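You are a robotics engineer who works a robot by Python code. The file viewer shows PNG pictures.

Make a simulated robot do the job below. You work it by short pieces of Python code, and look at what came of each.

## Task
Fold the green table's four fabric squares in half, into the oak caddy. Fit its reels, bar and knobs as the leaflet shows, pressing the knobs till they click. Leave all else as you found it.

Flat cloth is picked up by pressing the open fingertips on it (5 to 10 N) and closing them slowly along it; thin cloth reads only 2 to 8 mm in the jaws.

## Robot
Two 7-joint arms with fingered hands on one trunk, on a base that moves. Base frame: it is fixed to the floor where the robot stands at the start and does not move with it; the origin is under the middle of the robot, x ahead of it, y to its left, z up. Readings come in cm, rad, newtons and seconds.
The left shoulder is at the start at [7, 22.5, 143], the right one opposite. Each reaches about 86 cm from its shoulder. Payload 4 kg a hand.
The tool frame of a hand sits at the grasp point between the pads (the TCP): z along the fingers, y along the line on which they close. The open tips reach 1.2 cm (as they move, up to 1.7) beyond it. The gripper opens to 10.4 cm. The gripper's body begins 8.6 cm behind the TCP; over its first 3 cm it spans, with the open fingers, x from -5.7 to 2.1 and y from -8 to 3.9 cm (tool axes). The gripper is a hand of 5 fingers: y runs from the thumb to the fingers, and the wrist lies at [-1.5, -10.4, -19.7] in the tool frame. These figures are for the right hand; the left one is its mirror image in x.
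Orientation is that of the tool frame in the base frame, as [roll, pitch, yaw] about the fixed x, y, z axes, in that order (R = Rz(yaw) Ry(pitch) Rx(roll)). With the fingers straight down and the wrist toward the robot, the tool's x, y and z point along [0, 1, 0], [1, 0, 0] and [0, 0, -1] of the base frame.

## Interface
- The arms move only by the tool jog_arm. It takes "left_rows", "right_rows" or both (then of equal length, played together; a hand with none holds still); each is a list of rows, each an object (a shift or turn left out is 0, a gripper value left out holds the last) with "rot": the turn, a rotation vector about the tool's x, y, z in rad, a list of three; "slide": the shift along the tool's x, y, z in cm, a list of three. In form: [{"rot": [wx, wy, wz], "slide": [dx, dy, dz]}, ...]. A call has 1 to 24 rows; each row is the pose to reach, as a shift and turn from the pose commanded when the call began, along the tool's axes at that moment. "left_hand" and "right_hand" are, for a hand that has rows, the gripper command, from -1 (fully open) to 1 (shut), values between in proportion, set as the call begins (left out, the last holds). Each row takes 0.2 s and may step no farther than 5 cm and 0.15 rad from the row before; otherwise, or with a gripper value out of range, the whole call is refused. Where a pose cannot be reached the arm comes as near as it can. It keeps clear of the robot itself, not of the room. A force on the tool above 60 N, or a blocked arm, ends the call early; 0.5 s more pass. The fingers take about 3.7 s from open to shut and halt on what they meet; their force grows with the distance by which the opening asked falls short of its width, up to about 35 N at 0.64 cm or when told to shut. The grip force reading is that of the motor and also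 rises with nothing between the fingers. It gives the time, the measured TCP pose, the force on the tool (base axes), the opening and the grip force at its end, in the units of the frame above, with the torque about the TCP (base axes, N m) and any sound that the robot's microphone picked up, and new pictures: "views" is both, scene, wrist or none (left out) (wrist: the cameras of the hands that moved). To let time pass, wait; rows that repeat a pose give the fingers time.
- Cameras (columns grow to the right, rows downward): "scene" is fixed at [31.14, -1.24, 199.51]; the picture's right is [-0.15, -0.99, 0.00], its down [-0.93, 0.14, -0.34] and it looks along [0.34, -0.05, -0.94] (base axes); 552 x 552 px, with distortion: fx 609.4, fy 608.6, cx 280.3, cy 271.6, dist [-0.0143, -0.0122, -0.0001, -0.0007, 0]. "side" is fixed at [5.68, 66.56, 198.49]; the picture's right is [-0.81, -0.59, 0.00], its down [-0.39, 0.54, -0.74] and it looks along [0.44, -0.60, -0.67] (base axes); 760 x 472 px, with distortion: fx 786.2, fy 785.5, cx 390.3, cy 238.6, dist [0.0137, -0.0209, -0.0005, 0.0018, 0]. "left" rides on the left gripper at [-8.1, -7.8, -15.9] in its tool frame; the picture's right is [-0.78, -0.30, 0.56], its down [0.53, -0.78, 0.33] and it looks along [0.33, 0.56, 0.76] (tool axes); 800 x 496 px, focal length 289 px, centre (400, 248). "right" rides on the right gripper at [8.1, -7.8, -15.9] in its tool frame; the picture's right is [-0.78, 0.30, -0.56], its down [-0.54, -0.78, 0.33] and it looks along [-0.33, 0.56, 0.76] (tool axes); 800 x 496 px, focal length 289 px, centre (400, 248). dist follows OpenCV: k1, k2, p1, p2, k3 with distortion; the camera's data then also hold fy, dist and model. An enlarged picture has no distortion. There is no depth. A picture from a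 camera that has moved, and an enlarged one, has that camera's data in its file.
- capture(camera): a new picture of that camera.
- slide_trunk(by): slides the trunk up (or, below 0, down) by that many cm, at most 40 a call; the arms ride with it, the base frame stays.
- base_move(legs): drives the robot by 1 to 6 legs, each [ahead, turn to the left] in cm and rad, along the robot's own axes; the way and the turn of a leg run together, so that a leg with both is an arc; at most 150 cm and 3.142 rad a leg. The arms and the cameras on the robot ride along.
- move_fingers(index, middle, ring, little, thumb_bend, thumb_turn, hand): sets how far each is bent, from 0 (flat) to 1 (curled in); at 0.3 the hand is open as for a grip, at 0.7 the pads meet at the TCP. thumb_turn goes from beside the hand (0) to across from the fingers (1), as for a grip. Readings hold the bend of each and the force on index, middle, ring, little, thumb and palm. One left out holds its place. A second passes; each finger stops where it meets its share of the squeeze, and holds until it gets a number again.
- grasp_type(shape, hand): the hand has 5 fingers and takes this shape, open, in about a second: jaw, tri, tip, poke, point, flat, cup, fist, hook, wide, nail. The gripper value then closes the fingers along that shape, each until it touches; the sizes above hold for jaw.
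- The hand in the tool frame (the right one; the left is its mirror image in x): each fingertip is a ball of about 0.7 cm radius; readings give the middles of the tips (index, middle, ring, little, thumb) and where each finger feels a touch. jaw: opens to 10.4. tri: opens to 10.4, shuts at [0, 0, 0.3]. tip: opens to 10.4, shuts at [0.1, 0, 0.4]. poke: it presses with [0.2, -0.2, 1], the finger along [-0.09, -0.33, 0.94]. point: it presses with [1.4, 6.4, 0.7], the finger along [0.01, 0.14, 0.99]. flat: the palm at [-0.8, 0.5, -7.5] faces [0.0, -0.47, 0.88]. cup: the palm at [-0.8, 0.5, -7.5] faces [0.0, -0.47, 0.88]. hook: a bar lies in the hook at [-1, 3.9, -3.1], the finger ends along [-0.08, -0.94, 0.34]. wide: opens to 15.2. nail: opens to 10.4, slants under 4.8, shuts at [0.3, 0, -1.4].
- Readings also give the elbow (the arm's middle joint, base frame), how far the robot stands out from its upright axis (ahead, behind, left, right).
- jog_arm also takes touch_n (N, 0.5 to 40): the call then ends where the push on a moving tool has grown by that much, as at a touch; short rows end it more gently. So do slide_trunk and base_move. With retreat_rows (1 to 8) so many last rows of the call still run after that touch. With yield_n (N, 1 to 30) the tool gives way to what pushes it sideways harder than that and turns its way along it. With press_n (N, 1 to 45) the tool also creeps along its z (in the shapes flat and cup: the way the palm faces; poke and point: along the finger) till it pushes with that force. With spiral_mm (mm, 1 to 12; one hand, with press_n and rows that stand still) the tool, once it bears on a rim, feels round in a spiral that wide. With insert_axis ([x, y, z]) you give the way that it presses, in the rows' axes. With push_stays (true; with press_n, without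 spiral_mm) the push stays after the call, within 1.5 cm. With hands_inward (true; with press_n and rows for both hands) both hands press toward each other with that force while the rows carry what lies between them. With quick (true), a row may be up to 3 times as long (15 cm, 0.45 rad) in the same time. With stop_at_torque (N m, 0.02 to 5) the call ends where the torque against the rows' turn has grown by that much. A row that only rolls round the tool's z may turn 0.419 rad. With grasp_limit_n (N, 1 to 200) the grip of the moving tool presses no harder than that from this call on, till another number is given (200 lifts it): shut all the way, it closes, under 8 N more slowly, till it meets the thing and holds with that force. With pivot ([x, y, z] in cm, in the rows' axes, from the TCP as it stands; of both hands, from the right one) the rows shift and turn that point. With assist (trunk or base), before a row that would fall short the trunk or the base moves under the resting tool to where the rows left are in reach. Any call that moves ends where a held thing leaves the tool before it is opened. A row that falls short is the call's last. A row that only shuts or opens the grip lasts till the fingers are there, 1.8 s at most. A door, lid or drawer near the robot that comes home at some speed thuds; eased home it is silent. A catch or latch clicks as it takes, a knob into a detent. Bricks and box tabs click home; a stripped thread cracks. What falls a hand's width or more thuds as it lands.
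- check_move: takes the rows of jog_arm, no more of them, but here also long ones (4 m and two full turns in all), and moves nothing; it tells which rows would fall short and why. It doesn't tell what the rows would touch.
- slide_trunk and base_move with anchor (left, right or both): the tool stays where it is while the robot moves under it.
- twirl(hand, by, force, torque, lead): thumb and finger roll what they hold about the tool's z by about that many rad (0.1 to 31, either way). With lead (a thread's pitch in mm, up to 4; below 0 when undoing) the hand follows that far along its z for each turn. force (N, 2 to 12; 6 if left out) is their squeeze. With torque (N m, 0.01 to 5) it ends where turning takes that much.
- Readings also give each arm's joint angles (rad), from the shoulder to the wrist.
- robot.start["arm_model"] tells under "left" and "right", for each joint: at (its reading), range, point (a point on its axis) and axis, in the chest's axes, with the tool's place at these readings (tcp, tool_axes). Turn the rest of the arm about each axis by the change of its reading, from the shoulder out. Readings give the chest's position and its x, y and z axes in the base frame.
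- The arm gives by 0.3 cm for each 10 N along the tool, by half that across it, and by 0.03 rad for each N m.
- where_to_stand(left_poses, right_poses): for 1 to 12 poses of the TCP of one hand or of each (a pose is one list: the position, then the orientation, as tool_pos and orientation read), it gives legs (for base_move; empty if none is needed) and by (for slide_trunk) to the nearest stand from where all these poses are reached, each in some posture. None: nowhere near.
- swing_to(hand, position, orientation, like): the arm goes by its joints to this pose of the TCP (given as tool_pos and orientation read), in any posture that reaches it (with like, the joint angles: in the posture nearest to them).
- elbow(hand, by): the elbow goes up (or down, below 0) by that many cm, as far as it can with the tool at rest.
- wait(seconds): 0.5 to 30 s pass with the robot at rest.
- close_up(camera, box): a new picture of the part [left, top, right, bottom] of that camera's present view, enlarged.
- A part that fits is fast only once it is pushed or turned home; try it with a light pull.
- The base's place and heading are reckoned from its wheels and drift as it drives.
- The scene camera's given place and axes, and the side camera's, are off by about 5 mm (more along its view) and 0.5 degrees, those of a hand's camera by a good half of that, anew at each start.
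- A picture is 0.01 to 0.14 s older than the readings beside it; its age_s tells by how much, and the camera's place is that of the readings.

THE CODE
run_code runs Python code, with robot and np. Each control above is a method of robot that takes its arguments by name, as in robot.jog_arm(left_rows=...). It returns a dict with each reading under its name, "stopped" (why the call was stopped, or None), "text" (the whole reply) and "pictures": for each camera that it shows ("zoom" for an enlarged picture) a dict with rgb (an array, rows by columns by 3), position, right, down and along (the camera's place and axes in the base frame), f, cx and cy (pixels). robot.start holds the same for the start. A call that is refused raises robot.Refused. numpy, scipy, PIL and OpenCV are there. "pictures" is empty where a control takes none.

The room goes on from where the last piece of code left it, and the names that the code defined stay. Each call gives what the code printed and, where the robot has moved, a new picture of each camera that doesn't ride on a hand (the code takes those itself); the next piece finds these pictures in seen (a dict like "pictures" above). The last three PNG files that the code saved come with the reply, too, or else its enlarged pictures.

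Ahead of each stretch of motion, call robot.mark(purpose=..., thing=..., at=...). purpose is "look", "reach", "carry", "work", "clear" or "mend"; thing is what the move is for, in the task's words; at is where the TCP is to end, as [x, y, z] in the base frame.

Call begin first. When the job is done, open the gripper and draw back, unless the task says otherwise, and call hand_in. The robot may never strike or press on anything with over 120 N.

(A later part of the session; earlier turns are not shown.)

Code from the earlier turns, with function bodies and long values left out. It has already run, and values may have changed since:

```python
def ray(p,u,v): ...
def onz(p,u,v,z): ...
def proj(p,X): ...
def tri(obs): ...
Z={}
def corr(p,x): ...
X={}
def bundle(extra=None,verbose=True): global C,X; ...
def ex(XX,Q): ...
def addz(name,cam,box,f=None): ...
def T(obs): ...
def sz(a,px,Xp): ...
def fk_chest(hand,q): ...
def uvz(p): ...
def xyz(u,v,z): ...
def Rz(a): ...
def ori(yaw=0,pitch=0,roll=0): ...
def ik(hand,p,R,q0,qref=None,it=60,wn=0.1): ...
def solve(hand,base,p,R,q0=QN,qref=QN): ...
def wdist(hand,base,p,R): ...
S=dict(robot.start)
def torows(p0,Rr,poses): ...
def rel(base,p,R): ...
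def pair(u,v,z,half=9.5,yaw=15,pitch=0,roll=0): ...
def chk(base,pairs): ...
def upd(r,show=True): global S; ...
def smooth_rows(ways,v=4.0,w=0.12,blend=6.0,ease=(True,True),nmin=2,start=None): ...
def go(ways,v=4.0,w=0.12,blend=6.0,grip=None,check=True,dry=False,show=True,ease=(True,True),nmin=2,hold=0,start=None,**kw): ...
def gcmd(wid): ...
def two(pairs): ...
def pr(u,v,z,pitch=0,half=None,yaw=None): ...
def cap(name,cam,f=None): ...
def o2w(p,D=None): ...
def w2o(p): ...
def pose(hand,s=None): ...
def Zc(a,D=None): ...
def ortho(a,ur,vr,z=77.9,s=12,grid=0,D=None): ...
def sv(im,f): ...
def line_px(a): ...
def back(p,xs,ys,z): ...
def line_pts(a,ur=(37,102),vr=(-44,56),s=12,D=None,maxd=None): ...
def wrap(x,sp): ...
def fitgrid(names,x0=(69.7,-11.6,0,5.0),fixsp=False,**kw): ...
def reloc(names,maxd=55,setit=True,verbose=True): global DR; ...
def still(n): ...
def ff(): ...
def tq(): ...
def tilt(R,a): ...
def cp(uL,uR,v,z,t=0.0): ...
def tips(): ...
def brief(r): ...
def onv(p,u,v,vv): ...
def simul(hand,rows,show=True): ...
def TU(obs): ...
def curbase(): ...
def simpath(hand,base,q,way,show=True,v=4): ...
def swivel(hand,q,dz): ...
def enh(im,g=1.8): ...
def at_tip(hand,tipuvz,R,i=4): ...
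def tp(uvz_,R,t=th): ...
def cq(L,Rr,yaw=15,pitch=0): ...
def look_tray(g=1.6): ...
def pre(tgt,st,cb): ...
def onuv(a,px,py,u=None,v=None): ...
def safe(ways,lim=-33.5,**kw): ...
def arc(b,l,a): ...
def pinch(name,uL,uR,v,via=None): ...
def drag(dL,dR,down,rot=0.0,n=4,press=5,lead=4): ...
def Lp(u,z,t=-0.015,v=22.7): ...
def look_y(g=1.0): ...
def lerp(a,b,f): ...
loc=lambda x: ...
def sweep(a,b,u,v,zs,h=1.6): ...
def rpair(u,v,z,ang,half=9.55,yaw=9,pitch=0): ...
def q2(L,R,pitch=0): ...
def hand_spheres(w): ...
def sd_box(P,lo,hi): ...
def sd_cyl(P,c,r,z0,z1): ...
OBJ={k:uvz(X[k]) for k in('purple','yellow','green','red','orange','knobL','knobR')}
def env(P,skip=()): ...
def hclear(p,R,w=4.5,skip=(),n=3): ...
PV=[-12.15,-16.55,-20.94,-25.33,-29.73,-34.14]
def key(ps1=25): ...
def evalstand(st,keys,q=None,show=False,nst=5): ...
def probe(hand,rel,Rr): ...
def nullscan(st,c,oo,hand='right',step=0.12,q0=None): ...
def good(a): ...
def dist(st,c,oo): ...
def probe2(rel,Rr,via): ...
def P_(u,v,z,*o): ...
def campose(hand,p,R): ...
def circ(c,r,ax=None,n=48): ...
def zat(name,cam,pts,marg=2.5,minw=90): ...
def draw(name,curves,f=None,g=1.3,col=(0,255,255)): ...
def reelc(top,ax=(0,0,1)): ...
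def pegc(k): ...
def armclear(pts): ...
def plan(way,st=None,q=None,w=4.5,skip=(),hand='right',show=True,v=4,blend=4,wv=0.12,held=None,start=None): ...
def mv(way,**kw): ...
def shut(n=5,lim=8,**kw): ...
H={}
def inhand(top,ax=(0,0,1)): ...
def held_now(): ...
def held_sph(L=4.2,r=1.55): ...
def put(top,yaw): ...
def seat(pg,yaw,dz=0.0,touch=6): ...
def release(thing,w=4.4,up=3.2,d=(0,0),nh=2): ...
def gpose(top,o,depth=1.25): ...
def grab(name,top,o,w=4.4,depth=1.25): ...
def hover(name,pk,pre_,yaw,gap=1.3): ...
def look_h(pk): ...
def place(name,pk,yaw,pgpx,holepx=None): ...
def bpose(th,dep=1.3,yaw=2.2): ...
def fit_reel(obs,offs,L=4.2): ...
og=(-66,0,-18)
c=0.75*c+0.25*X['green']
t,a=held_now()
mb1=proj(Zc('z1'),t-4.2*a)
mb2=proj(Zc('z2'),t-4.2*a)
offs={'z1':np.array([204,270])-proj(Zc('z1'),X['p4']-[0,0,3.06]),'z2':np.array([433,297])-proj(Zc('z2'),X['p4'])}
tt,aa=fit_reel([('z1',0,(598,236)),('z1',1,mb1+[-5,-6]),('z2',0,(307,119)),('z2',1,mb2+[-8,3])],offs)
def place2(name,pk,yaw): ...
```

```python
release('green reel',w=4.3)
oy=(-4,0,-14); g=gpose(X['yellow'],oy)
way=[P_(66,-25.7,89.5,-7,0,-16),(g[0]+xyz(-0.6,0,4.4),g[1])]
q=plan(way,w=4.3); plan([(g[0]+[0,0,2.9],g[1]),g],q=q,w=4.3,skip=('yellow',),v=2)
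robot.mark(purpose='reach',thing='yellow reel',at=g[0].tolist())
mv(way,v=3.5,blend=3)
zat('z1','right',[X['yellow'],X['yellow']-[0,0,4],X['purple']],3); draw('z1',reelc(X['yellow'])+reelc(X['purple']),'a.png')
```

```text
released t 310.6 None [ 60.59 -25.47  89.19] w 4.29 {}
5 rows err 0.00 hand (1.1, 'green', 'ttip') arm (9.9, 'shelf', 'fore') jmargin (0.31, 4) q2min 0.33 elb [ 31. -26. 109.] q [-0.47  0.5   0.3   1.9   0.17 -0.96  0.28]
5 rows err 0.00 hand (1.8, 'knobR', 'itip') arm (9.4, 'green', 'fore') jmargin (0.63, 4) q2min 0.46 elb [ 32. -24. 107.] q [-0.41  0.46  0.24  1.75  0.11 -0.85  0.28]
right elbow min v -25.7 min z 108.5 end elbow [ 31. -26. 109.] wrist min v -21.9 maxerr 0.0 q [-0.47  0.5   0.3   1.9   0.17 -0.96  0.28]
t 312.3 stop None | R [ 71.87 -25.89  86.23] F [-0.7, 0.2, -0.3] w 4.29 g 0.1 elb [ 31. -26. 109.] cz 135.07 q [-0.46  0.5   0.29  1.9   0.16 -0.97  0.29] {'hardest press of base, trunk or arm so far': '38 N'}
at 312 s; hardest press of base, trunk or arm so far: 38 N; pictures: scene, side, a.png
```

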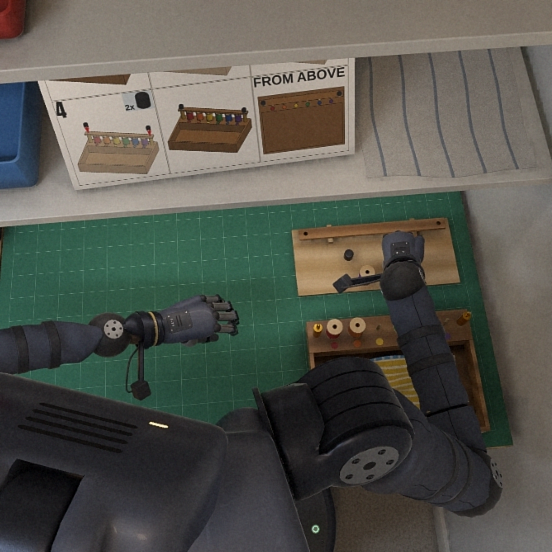

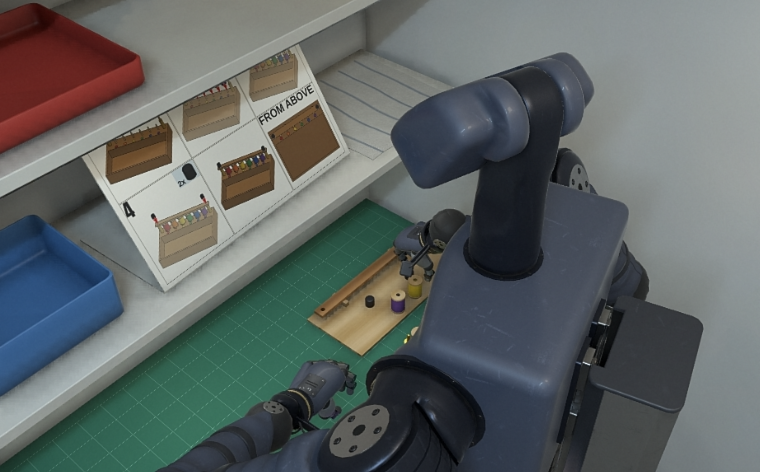

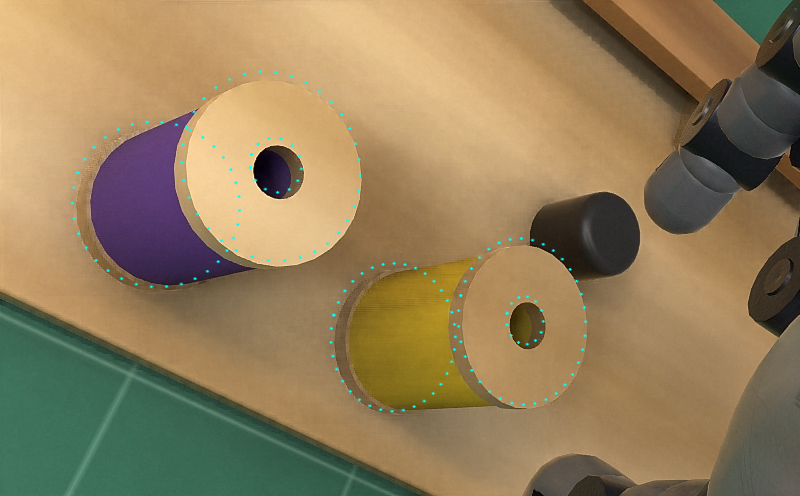

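```python
c=onz(Zc('z1'),528,325,82.69); cpu=onz(Zc('z1'),278,172,82.69); print(uvz(c).round(2),uvz(cpu).round(2))
grab('yellow',c,oy,w=4.3)
```

```text
[ 72.39 -26.16  82.69] [ 72.34 -20.54  82.69]
5 rows err 0.00 hand (1.7, 'knobR', 'itip') arm (9.4, 'green', 'fore') jmargin (0.63, 4) q2min 0.47 elb [ 32. -24. 108.] q [-0.41  0.47  0.24  1.74  0.12 -0.84  0.28]
right elbow min v -25.6 min z 107.5 end elbow [ 32. -24. 108.] wrist min v -22.0 maxerr 0.0 q [-0.41  0.47  0.24  1.74  0.12 -0.84  0.28]
t 313.6 stop None | R [ 72.43 -26.09  81.8 ] F [0.2, 1.0, -0.6] w 4.29 g 0.1 elb [ 32. -24. 108.] cz 135.07 q [-0.41  0.46  0.24  1.74  0.11 -0.85  0.28] {'hardest press of base, trunk or arm so far': '38 N'}
t 315.1 None [ 72.41 -26.11  81.82] w 2.46 g 8.0 F [0.2, 1.0, -0.6] tips [0.12, 1.72, 0.52] [0.03, -2.09, 0.25] ff [7.3, 0.0, 0.0, 0.1, 7.3, 0.0]
at 315 s; hardest press of base, trunk or arm so far: 38 N; pictures: scene, side, a.png
```

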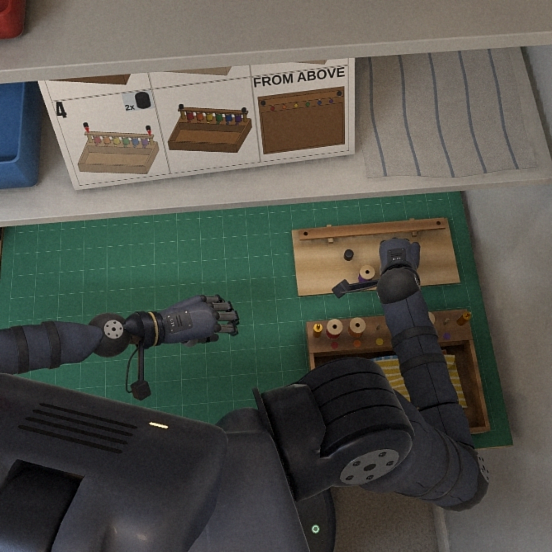

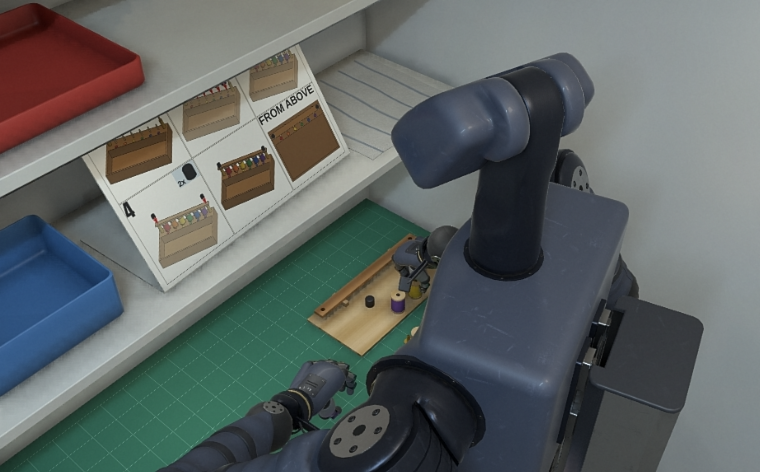

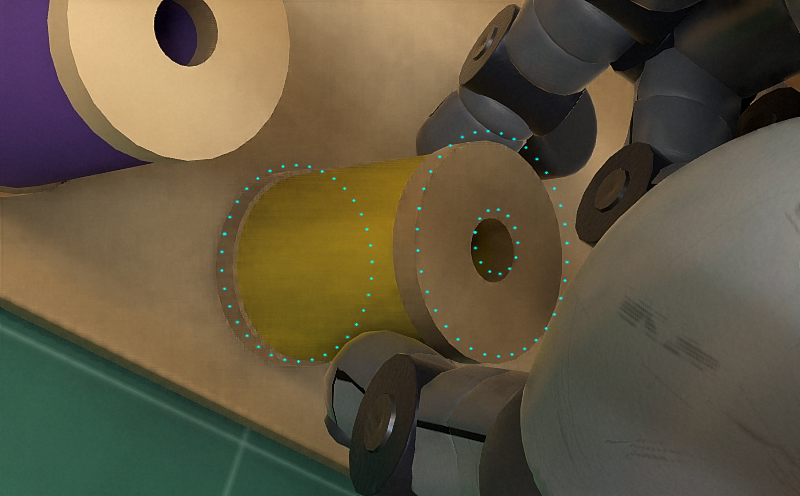

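```python
inhand(onz(Zc('z1'),492,250,82.69)); H['lean']=(0,-14); del OBJ['yellow']
hover('yellow','p3',[P_(72,-25.8,86,-4,0,-14),P_(66.5,-22,91.3,0,0,-14)],3)
```

```text
in hand [-0.23 -0.16 -0.84] [-0.244  0.    -0.97 ]
8 rows err 0.00 hand (2.8, 'knobR', 'itip') arm (10.3, 'shelf', 'fore') jmargin (0.22, 4) q2min 0.38 elb [ 20. -25. 114.] q [-0.86  0.38  0.35  2.3   0.11 -0.93  0.27] held (0.7, 'board')
3 rows err 0.00 hand (2.2, 'caddy', 'ttip') arm (14.9, 'wall', 'elbow') jmargin (0.25, 4) q2min 0.34 elb [ 20. -24. 112.] q [-0.81  0.34  0.29  2.16  0.05 -0.82  0.27]
right elbow min v -26.0 min z 107.7 end elbow [ 20. -25. 114.] wrist min v -22.0 maxerr 0.0 q [-0.86  0.38  0.35  2.3   0.11 -0.93  0.27]
t 317.2 stop None | R [ 60.53 -21.    90.52] F [0.6, 0.4, 0.0] w 2.33 g 7.6 elb [ 20. -25. 114.] cz 135.01 q [-0.86  0.39  0.35  2.3   0.1  -0.92  0.27] {'hardest press of base, trunk or arm so far': '38 N'}
at 317 s; hardest press of base, trunk or arm so far: 38 N; pictures: scene, side, a.png, b.png
```

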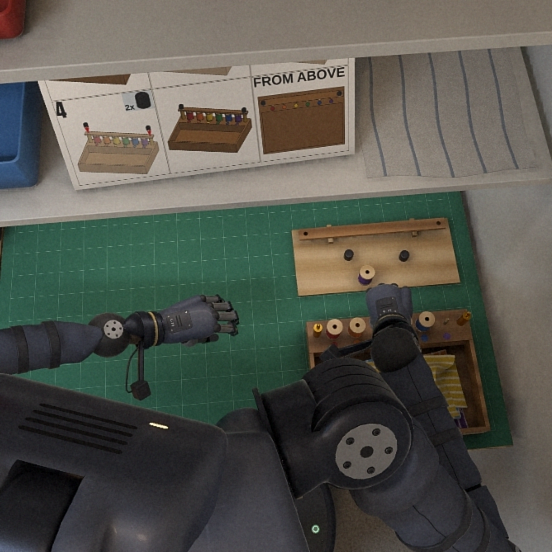

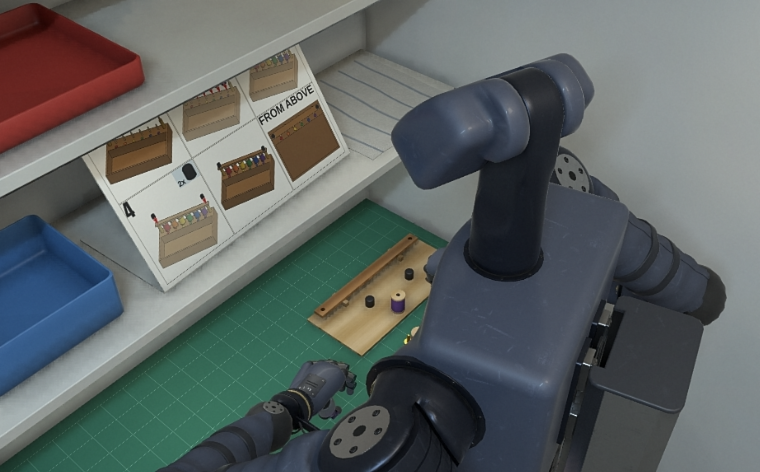

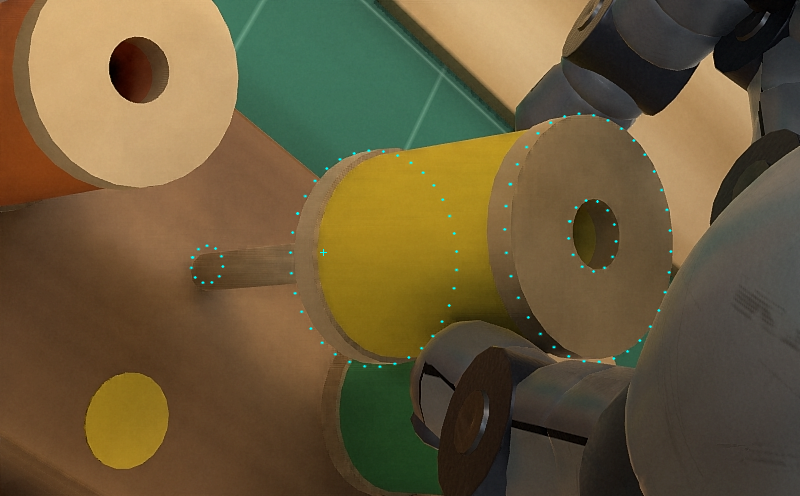

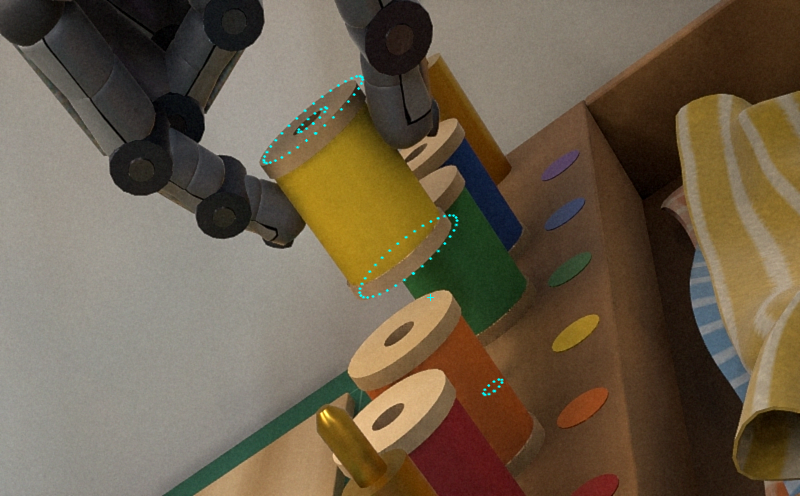

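```python
t,a=held_now(); mb1=proj(Zc('z1'),t-4.2*a); mb2=proj(Zc('z2'),t-4.2*a); mt2=proj(Zc('z2'),t)
offs={'z1':np.array([209,271])-proj(Zc('z1'),X['p3']-[0,0,3.06]),'z2':np.array([-1.5,0.])}
tt,aa=fit_reel([('z1',0,(596,234)),('z1',1,mb1+[4,-3]),('z2',0,mt2+[-2,0]),('z2',1,mb2+[-5,1])],offs)
inhand(tt,aa)
place2('yellow','p3',3)
```

```text
top [ 60.41 -20.94  91.45] bot [ 60.47 -20.97  87.25] res [-0.7  1.  -0.3  0.6 -2.6  0.2 -1.   0.5]
in hand [-0.17 -0.11 -0.92] [-0.242 -0.012 -0.97 ]
right elbow min v -25.2 min z 112.5 end elbow [ 20. -24. 112.] wrist min v -18.2 maxerr 0.0 q [-0.81  0.36  0.29  2.16  0.06 -0.84  0.27]
t 319.8 stop None | R [ 60.65 -20.95  86.17] F [-1.0, 1.1, 2.0] w 2.2 g 8.5 elb [ 21. -24. 112.] cz 135.01 q [-0.81  0.36  0.29  2.16  0.07 -0.84  0.26] {'hardest press of base, trunk or arm so far': '38 N'}
top [ 60.55 -20.9   87.1 ]
at 320 s; hardest press of base, trunk or arm so far: 38 N; pictures: scene, side, a.png
```

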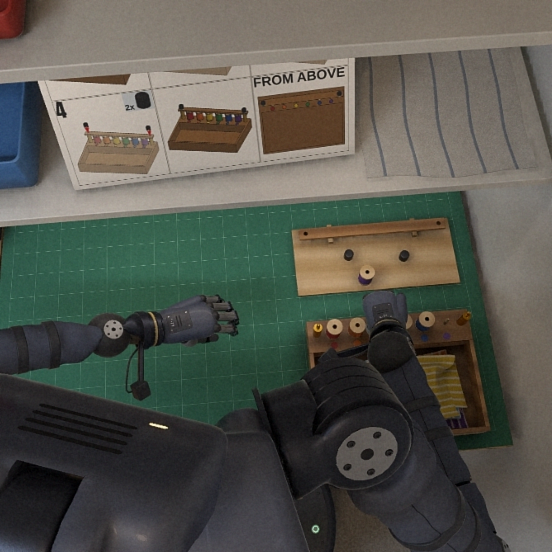

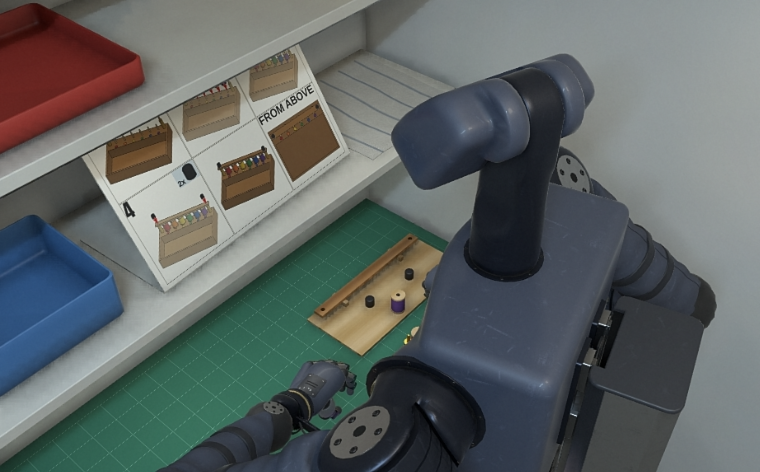

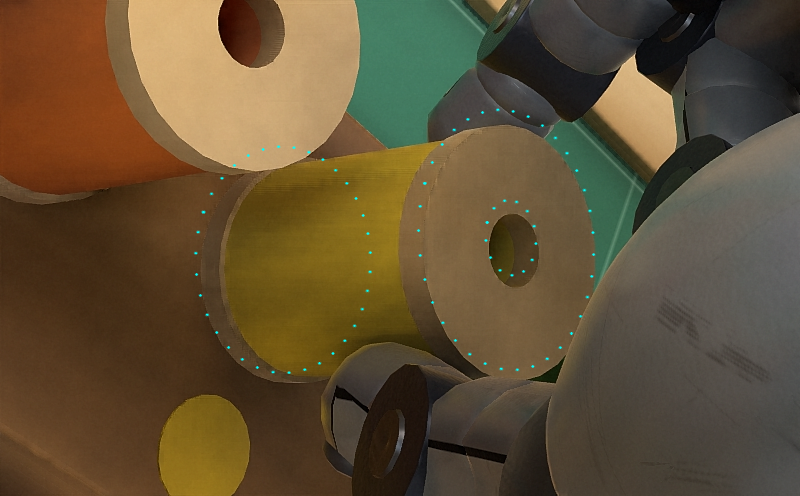

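```python
for o_ in [(0,0,-18),(0,0,-24),(-10,0,-22),(10,0,-22)]: print(o_,hclear(*gpose(xyz(60.46,PV[5],87.09),o_),4.3,('p6',),3))
release('yellow reel',w=4.3)
X['purple']=cpu
op=(0,0,-22); g=gpose(X['purple'],op)
way=[P_(66,-20.7,89.6,2,0,-17),(g[0]+xyz(-0.6,0,4.4),g[1])]
q=plan(way,w=4.3); plan([(g[0]+[0,0,2.9],g[1]),g],q=q,w=4.3,skip=('purple',),v=2)
robot.mark(purpose='reach',thing='purple reel',at=g[0].tolist())
mv(way,v=3.5,blend=3)
zat('z1','right',[X['purple']-[0,0,4],X['purple'],X['knobL']],3); draw('z1',reelc(X['purple'])+[circ(X['knobL'],1.02,n=20)],'a.png')
```

```text
(0, 0, -18) [(0.9, 'postR', 'rDIP'), (2.2, 'caddy', 'ttip'), (2.5, 'blue', 'mDIP')]
(0, 0, -24) [(1.3, 'postR', 'rDIP'), (2.2, 'caddy', 'ttip'), (2.3, 'blue', 'mDIP')]
(-10, 0, -22) [(1.1, 'postR', 'rDIP'), (2.1, 'blue', 'tIP'), (2.2, 'caddy', 'ttip')]
(10, 0, -22) [(1.3, 'postR', 'rDIP'), (1.9, 'blue', 'iPIP'), (2.2, 'caddy', 'ttip')]
released t 322.2 None [ 60.56 -20.96  89.33] w 4.25 {}
5 rows err 0.00 hand (1.3, 'yellow', 'ttip') arm (10.6, 'shelf', 'fore') jmargin (0.26, 4) q2min 0.39 elb [ 31. -22. 106.] q [-0.4   0.39  0.14  1.97 -0.13 -1.07  0.28]
5 rows err 0.00 hand (1.8, 'knobL', 'iDIP') arm (7.6, 'postL', 'fore') jmargin (0.56, 4) q2min 0.35 elb [ 32. -21. 105.] q [-0.36  0.35  0.11  1.81 -0.19 -0.94  0.31]
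right elbow min v -25.0 min z 106.2 end elbow [ 31. -22. 106.] wrist min v -18.0 maxerr 0.0 q [-0.4   0.39  0.14  1.97 -0.13 -1.07  0.28]
t 324.4 stop None | R [ 71.71 -20.48  86.21] F [-0.9, 0.9, 0.7] w 4.25 g 0.0 elb [ 31. -22. 106.] cz 135.01 q [-0.4   0.39  0.15  1.97 -0.13 -1.06  0.28] {'hardest press of base, trunk or arm so far': '38 N'}
at 324 s; hardest press of base, trunk or arm so far: 38 N; pictures: scene, side, a.png
```

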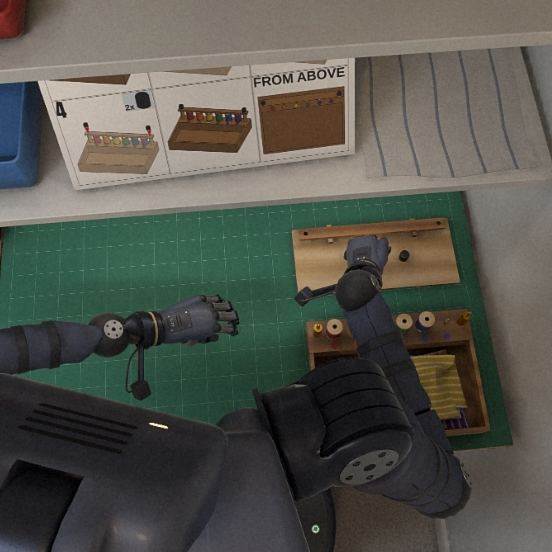

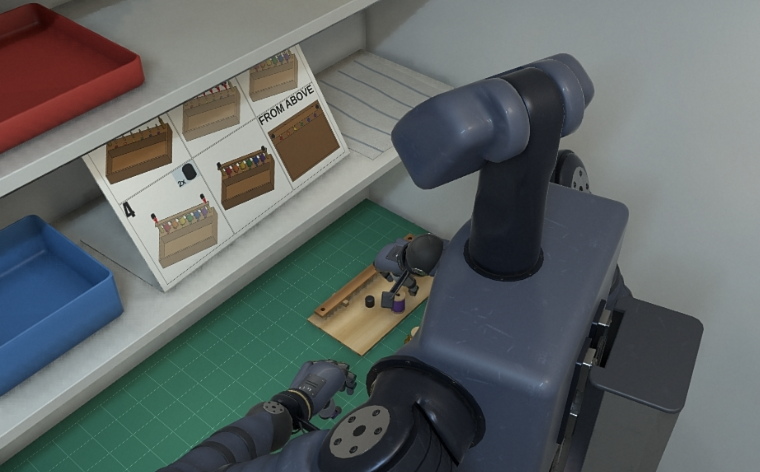

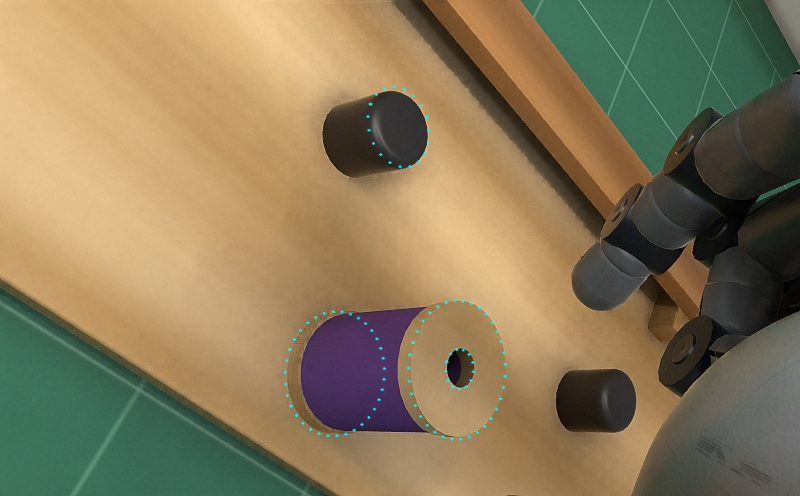

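```python
c=onz(Zc('z1'),460,368,82.69); print(uvz(c).round(2))
grab('purple',c,op,w=4.3)
sv(draw('z1',reelc(c)),'c.png')
if S['right_grasp_force']>5 and 2<S['right_gripper_width']<2.9:
    p,R=pose('right'); inhand(c-0.12*R[:,1]); H['lean']=(0,-22); del OBJ['purple']
    hover('purple','p6',[P_(72.1,-20.8,86,0,0,-22),P_(67.5,-30.5,91,0,0,-22),P_(63,-33.8,91.5,0,0,-22)],0)
```

```text
[ 72.36 -20.54  82.69]
5 rows err 0.00 hand (1.8, 'knobL', 'iDIP') arm (7.6, 'postL', 'fore') jmargin (0.56, 4) q2min 0.36 elb [ 32. -21. 105.] q [-0.36  0.36  0.11  1.81 -0.19 -0.94  0.31]
right elbow min v -21.9 min z 105.4 end elbow [ 32. -21. 105.] wrist min v -14.5 maxerr 0.0 q [-0.36  0.36  0.11  1.81 -0.19 -0.94  0.31]
t 325.8 stop None | R [ 72.36 -20.42  81.68] F [-1.2, 0.6, 0.9] w 4.25 g 0.1 elb [ 32. -21. 105.] cz 135.01 q [-0.36  0.35  0.11  1.81 -0.2  -0.94  0.31] {'hardest press of base, trunk or arm so far': '38 N'}
t 327.3 None [ 72.33 -20.44  81.68] w 2.13 g 8.2 F [-1.2, 0.7, 0.7] tips [-0.01, 1.55, 0.37] [0.02, -2.18, 0.32] ff [7.8, 0.0, 0.0, 0.1, 7.8, 0.1]
in hand [-0.47 -0.09 -0.9 ] [-0.381  0.001 -0.925]
9 rows err 0.00 hand (2.6, 'postR', 'ttip') arm (8.6, 'postL', 'fore') jmargin (0.2, 1) q2min 0.36 elb [ 20. -28. 117.] q [-0.95  0.47  0.58  2.1   0.24 -0.77  0.18] held (0.9, 'board')
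3 rows err 0.00 hand (1.2, 'postR', 'rDIP') arm (11.7, 'wall', 'elbow') jmargin (0.22, 1) q2min 0.44 elb [ 21. -27. 115.] q [-0.87  0.44  0.5   1.98  0.17 -0.68  0.17]
right elbow min v -29.2 min z 105.6 end elbow [ 20. -28. 117.] wrist min v -27.9 maxerr 0.0 q [-0.95  0.47  0.58  2.1   0.24 -0.77  0.18]
t 329.6 stop None | R [ 60.56 -34.03  90.51] F [-0.7, 0.6, 0.4] w 2.11 g 8.1 elb [ 20. -28. 117.] cz 135.1 q [-0.94  0.47  0.58  2.1   0.26 -0.78  0.16] {'hardest press of base, trunk or arm so far': '38 N'}
at 330 s; hardest press of base, trunk or arm so far: 38 N; pictures: scene, side, c.png, a.png, b.png
```

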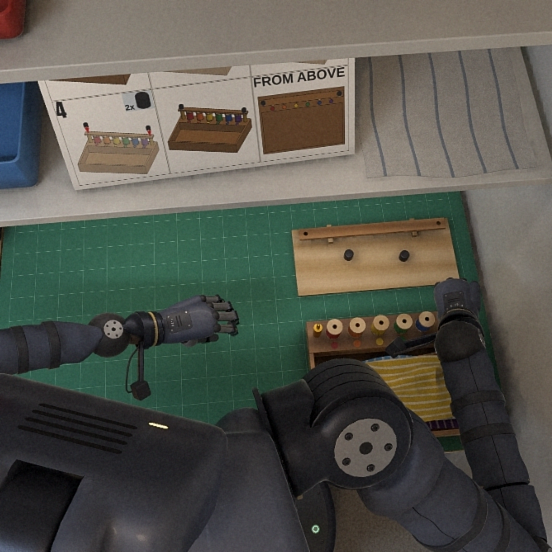

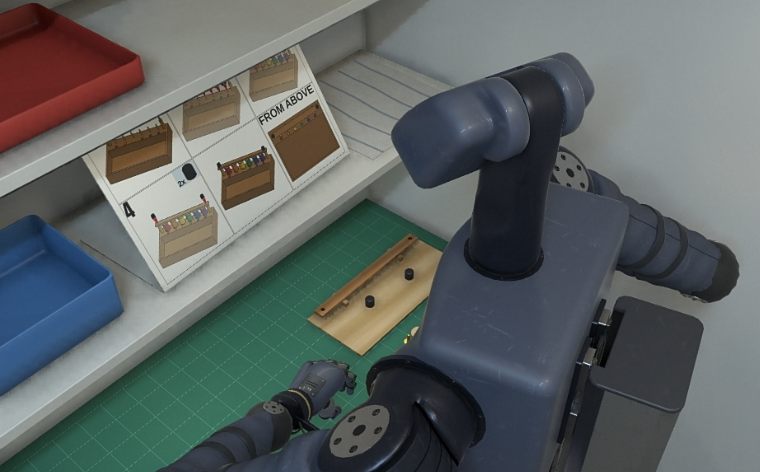

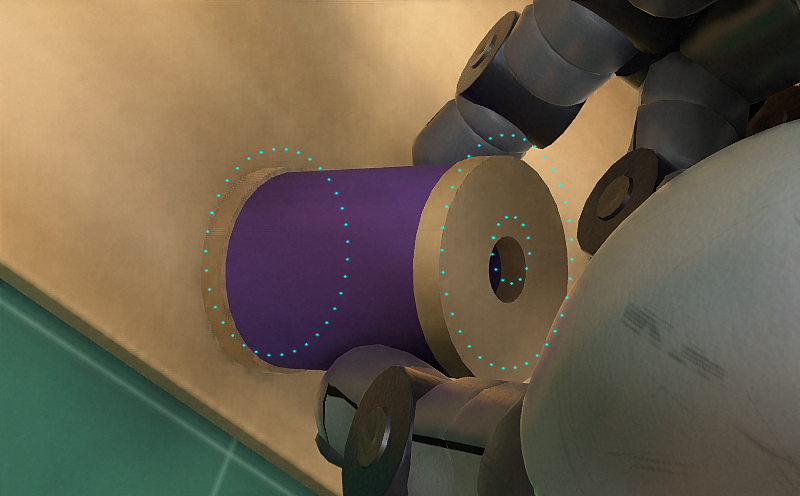

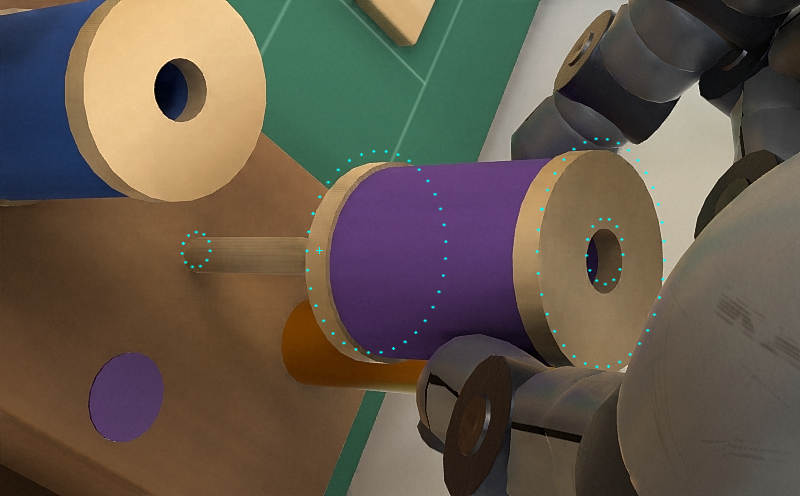

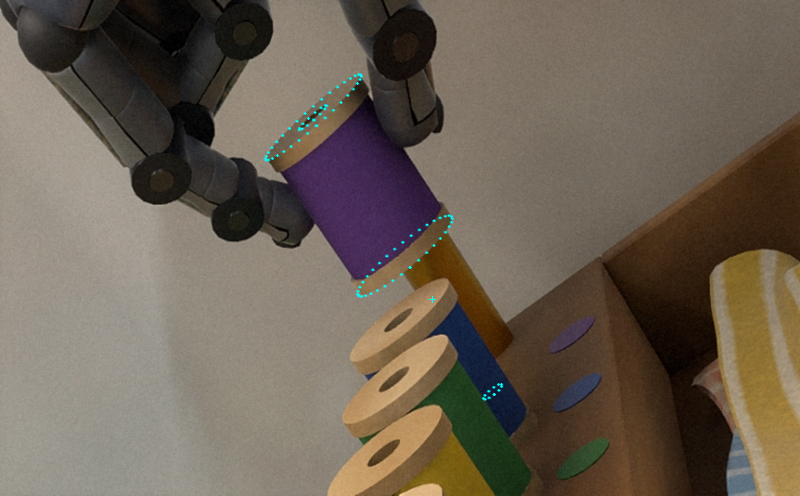

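```python
t,a=held_now(); mb1=proj(Zc('z1'),t-4.2*a); mb2=proj(Zc('z2'),t-4.2*a); mt2=proj(Zc('z2'),t)
offs={'z1':np.array([198,255])-proj(Zc('z1'),X['p6']-[0,0,3.06]),'z2':np.array([-1.5,0.])}
tt,aa=fit_reel([('z1',0,(604,261)),('z1',1,mb1+[-4,10]),('z2',0,mt2+[1,0]),('z2',1,mb2+[-1,0])],offs)
inhand(tt,aa)
place2('purple','p6',0)
addz('bsc','scene',[285,205,465,305]); sv(Z['bsc']['rgb'],'b.png'); addz('bsd','side',[300,220,450,340]); sv(Z['bsd']['rgb'],'c.png')
```

```text
top [ 60.42 -34.16  91.48] bot [ 60.38 -34.09  87.28] res [ 0.1 -0.2  0.9 -1.2  0.2 -0.3  2.7 -0.2]
in hand [-0.48 -0.14 -0.85] [-0.392  0.007 -0.92 ]
right elbow min v -27.9 min z 114.3 end elbow [ 21. -26. 114.] wrist min v -27.9 maxerr 0.0 q [-0.86  0.41  0.5   1.97  0.15 -0.68  0.15]
t 331.9 stop None | R [ 60.72 -34.09  86.08] F [-1.2, 0.5, 1.6] w 2.13 g 7.5 elb [ 20. -26. 114.] cz 135.1 q [-0.85  0.41  0.5   1.97  0.15 -0.68  0.15] {'hardest press of base, trunk or arm so far': '38 N'}
top [ 60.57 -34.19  87.05]
at 332 s; hardest press of base, trunk or arm so far: 38 N; pictures: scene, side, a.png, b.png, c.png
```

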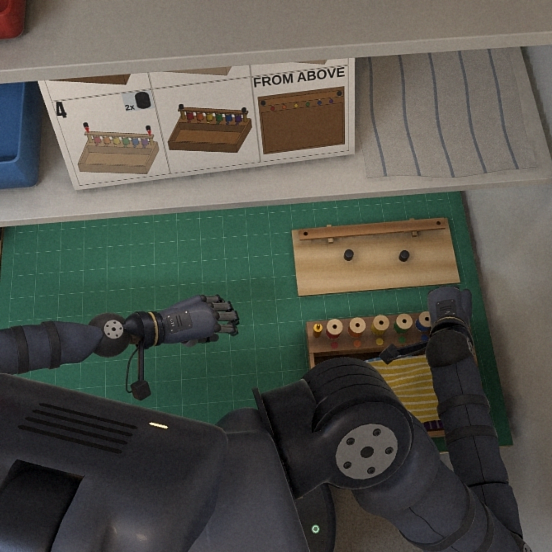

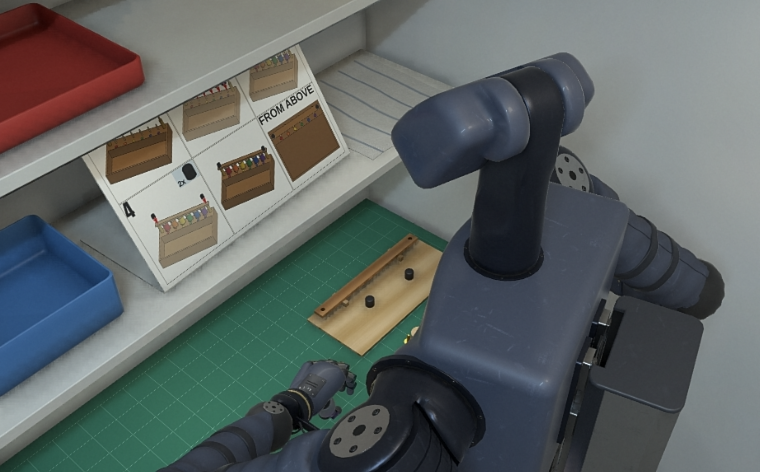

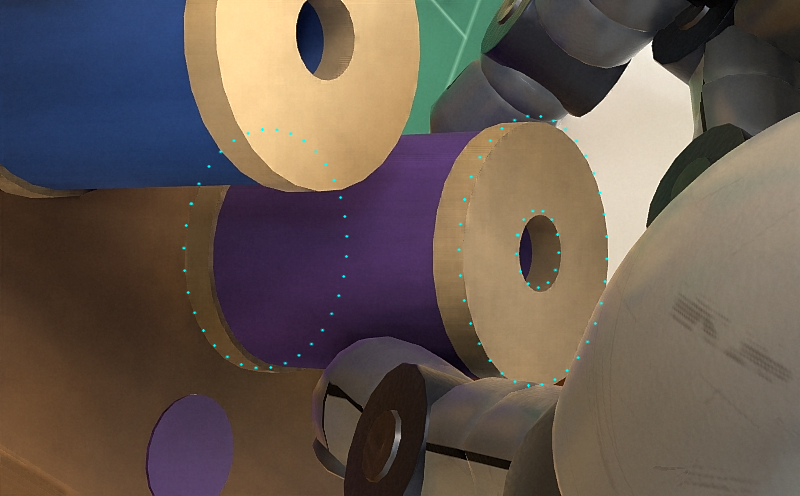

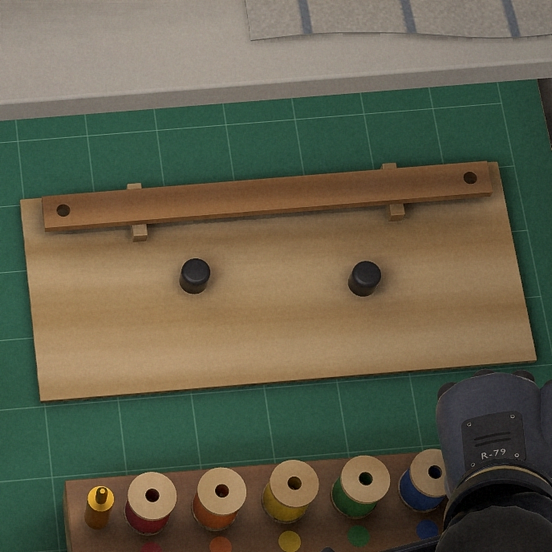

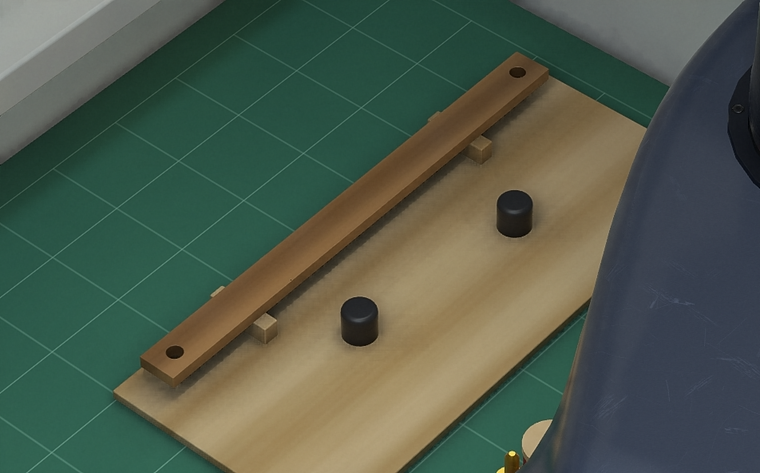

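```python
for k,a,b in [('holeL',(63,210),(174,352)),('holeR',(470,177),(517,72)),('knobL',(195,270),(359,307)),('knobR',(367,272),(515,200))]:
    x,e=T([('bsc',*a),('bsd',*b)]); print(k,uvz(x).round(2),uvz(X[k]).round(2),e)
release('purple reel',w=4.3,up=3.6)
robot.mark(purpose='reach',thing='bar',at=xyz(82.93,-23.22,80.45).tolist())
upd(robot.grasp_type(shape='tri',hand='right'),False); print(S['right_fingertips'],S['right_bend'])
cap('t1','left'); zat('z2','left',[pose('right')[0],pose('right')[0]+[0,0,8]],9); sv(enh(Z['z2']['rgb'],1.4),'a.png')
```

```text
holeL [82.91 -9.05 80.44] [82.87 -9.03 80.47] [0.01, 0.01]
holeR [ 83.03 -37.44  80.45] [ 82.98 -37.42  80.47] [0.01, 0.01]
knobL [ 77.65 -17.57  80.56] [ 77.68 -17.66  80.28] [0.01, 0.01]
knobR [ 76.58 -29.26  80.39] [ 76.6  -29.24  80.18] [0.03, 0.03]
released t 334.4 None [ 60.68 -34.04  89.66] w 4.38 {}
[[0.82, 5.84, 0.33], [-1.01, 5.22, 0.32], [-2.51, -0.67, -5.46], [-3.71, -0.87, -6.22], [0.01, -6.03, 0.27]] [0.3, 0.34, 0.95, 0.96, 0.33, 0.97]
at 335 s; hardest press of base, trunk or arm so far: 38 N; pictures: scene, side, a.png
```

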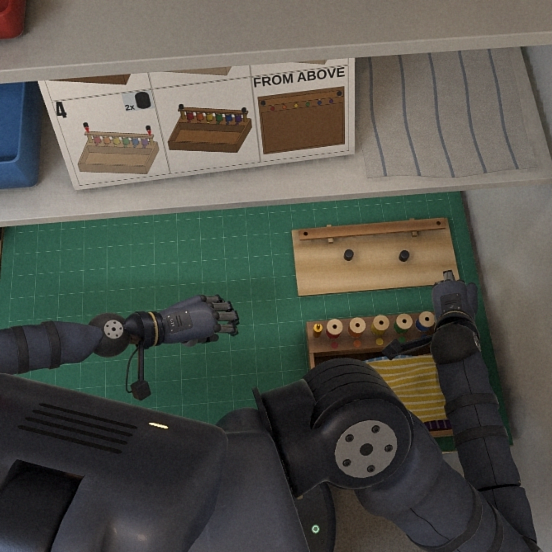

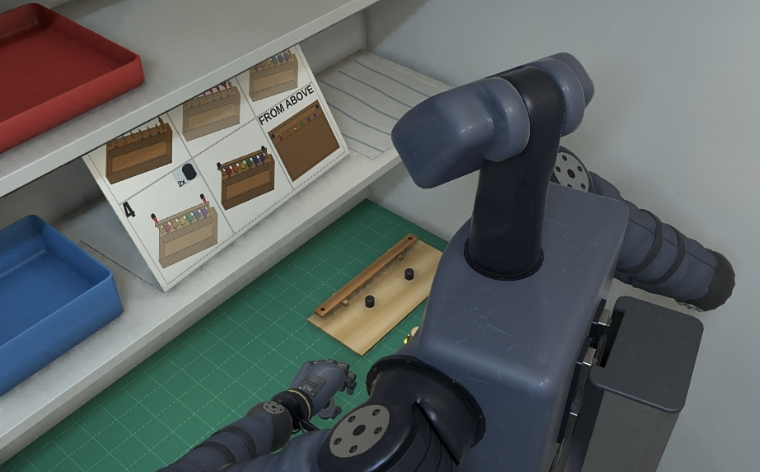

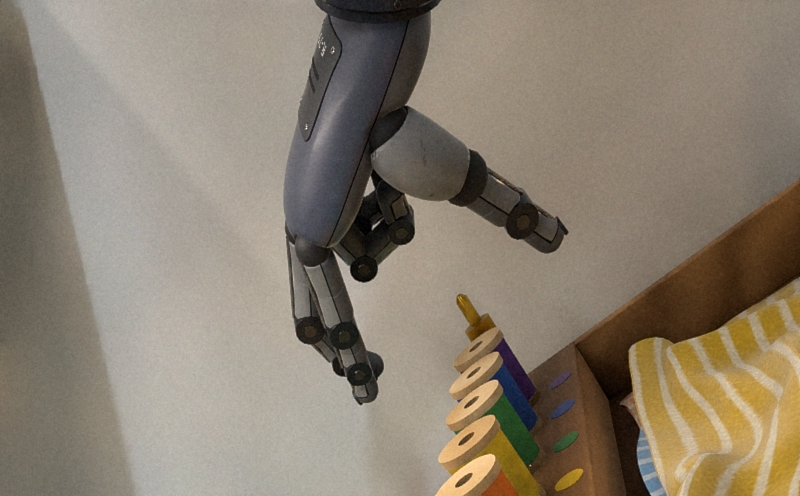

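```python
X['holeL']=xyz(82.89,-9.04,80.46); X['holeR']=xyz(83.0,-37.43,80.46)
way=[P_(67,-30.5,90.2,0,0,-14),P_(76,-25,87,0,0,-4),P_(82.6,-23.2,83.6,0.2,0,0)]
plan(way,w=7,v=2.7)
robot.mark(purpose='reach',thing='bar',at=xyz(82.93,-23.22,80.45).tolist())
mv(way,v=2.7,grip=gcmd(3.7)); print(S['right_fingertips'])
def barc(hl,hr,up=(0,0,1)):
    e=(hl-hr)/np.linalg.norm(hl-hr); up=np.array(up,float); n=np.cross(e,up); n/=np.linalg.norm(n); up=np.cross(n,e)
    a=hl+1.3*e; b=hr-1.3*e; L=lambda p,q,k:p+(q-p)*np.linspace(0,1,k)[:,None]
    return [circ(hl,.48,up,14),circ(hr,.48,up,14),L(a+1.13*n,b+1.13*n,60),L(a-1.13*n,b-1.13*n,60),L(a+1.13*n,a-1.13*n,7),L(b+1.13*n,b-1.13*n,7)]
zat('z1','right',[X['holeL'],(X['holeL']+X['holeR'])/2],3); draw('z1',barc(X['holeL'],X['holeR']),'a.png'); cap('t2','right','b.png')
zat('z3','scene',[X['postL'],X['postR']],3); sv(enh(Z['z3']['rgb'],1.3),'c.png')
```

```text
12 rows err 0.00 hand (1.7, 'purple', 'ttip') arm (4.9, 'lamp', 'fore') jmargin (0.26, 1) q2min 0.46 elb [ 42. -27. 109.] q [-0.12  0.64  0.11  1.48  0.57 -0.81  0.14]
right elbow min v -29.9 min z 108.7 end elbow [ 42. -27. 109.] wrist min v -27.5 maxerr 0.0 q [-0.12  0.64  0.11  1.48  0.57 -0.81  0.14]
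t 338.1 stop None | R [ 82.6  -23.25  83.59] F [-2.4, -1.2, 1.2] w 3.65 g 0.1 elb [ 42. -27. 109.] cz 135.11 q [-0.11  0.64  0.11  1.48  0.57 -0.81  0.14] {'hardest press of base, trunk or arm so far': '38 N'}
[[0.82, 2.45, 0.43], [-0.96, 2.39, 0.46], [-2.51, -0.67, -5.46], [-3.71, -0.87, -6.22], [0.04, -2.73, 0.34]]
at 338 s; hardest press of base, trunk or arm so far: 38 N; pictures: scene, side, a.png, b.png, c.png
```

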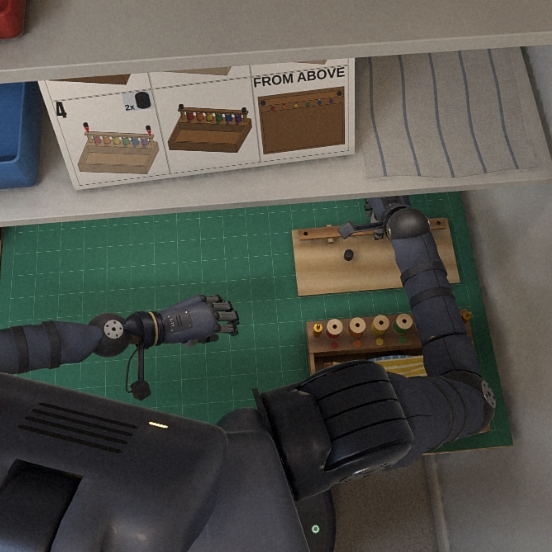

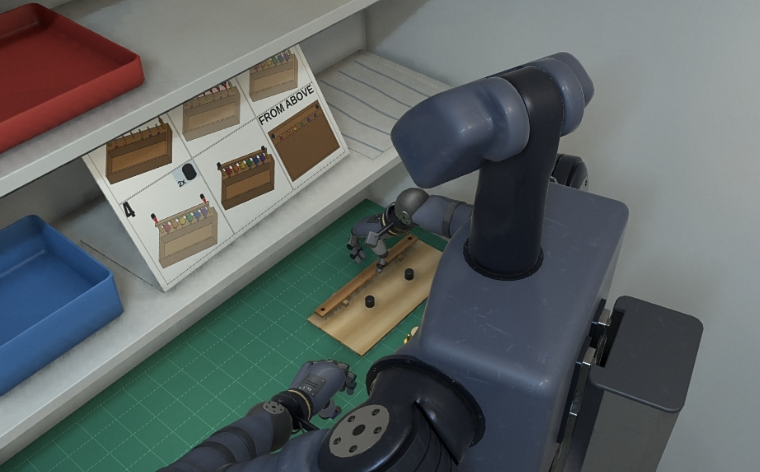

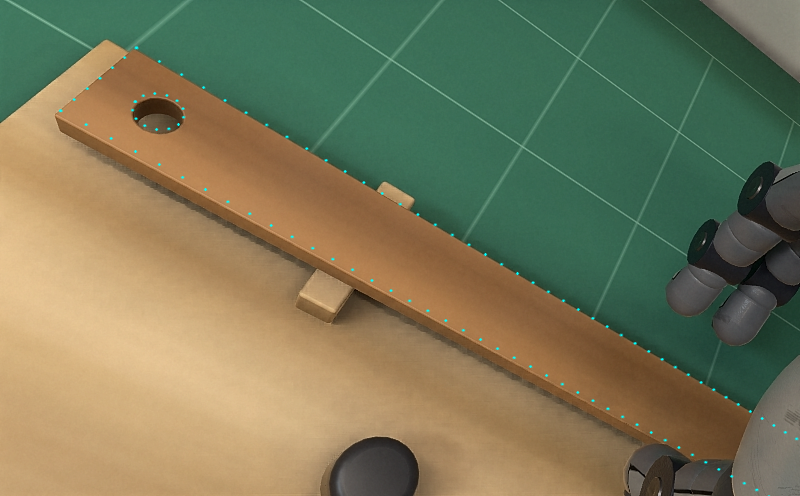

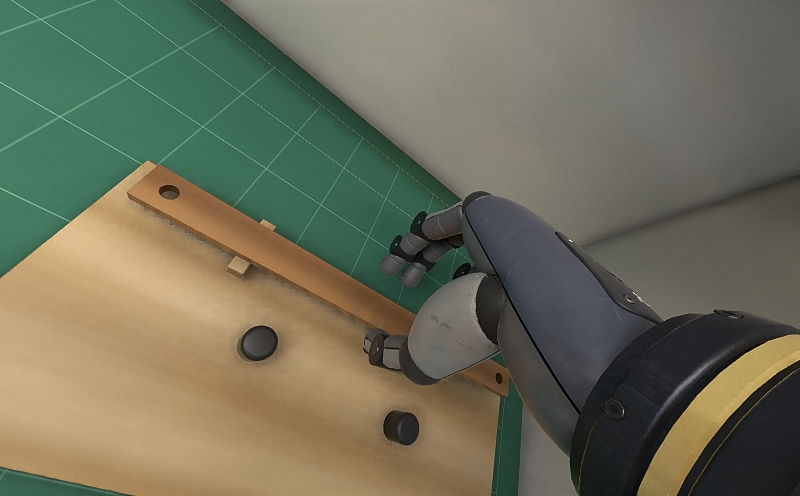

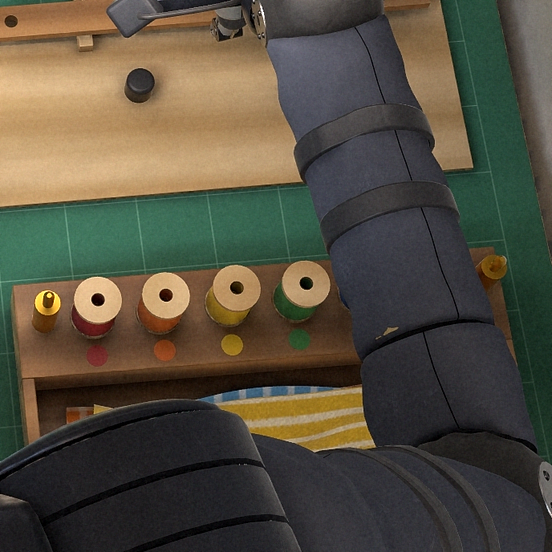

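```python
robot.mark(purpose='reach',thing='bar',at=xyz(83.0,-23.22,80.48).tolist())
mv([P_(83.0,-23.22,82.2,0.2),P_(83.0,-23.22,80.48,0.2)],v=1.3,blend=0.8)
shut(1,lim=12); print(S['right_fingertips'])
zat('z1','right',[X['holeL'],(X['holeL']+X['holeR'])/2],3); draw('z1',barc(X['holeL'],X['holeR']),'a.png')
zat('z2','side',[X['holeL'],X['holeR']],3); draw('z2',barc(X['holeL'],X['holeR']),'b.png')
zat('z3','scene',[X['holeL'],X['holeR']],3); draw('z3',barc(X['holeL'],X['holeR']),'c.png')
```

```text
right elbow min v -26.6 min z 108.1 end elbow [ 43. -26. 108.] wrist min v -24.8 maxerr 0.0 q [-0.07  0.61  0.07  1.36  0.57 -0.72  0.1 ]
t 339.6 stop None | R [ 83.03 -23.19  80.47] F [-0.5, -0.9, 0.8] w 3.65 g 0.0 elb [ 42. -26. 108.] cz 135.11 q [-0.07  0.61  0.07  1.36  0.56 -0.72  0.1 ] {'hardest press of base, trunk or arm so far': '38 N'}
t 341.2 None [ 83.02 -23.21  80.47] w 1.8 g 11.9 F [-0.5, -1.0, 0.8] tips [0.86, 1.54, 0.42] [-0.07, -1.98, 0.22] ff [6.5, 4.6, 0.0, 0.1, 11.2, 0.1]
[[0.86, 1.54, 0.42], [-0.89, 1.47, 0.3], [-2.49, -0.7, -6.17], [-3.56, -0.78, -6.67], [-0.07, -1.98, 0.22]]
at 341 s; hardest press of base, trunk or arm so far: 38 N; pictures: scene, side, a.png, b.png, c.png
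```

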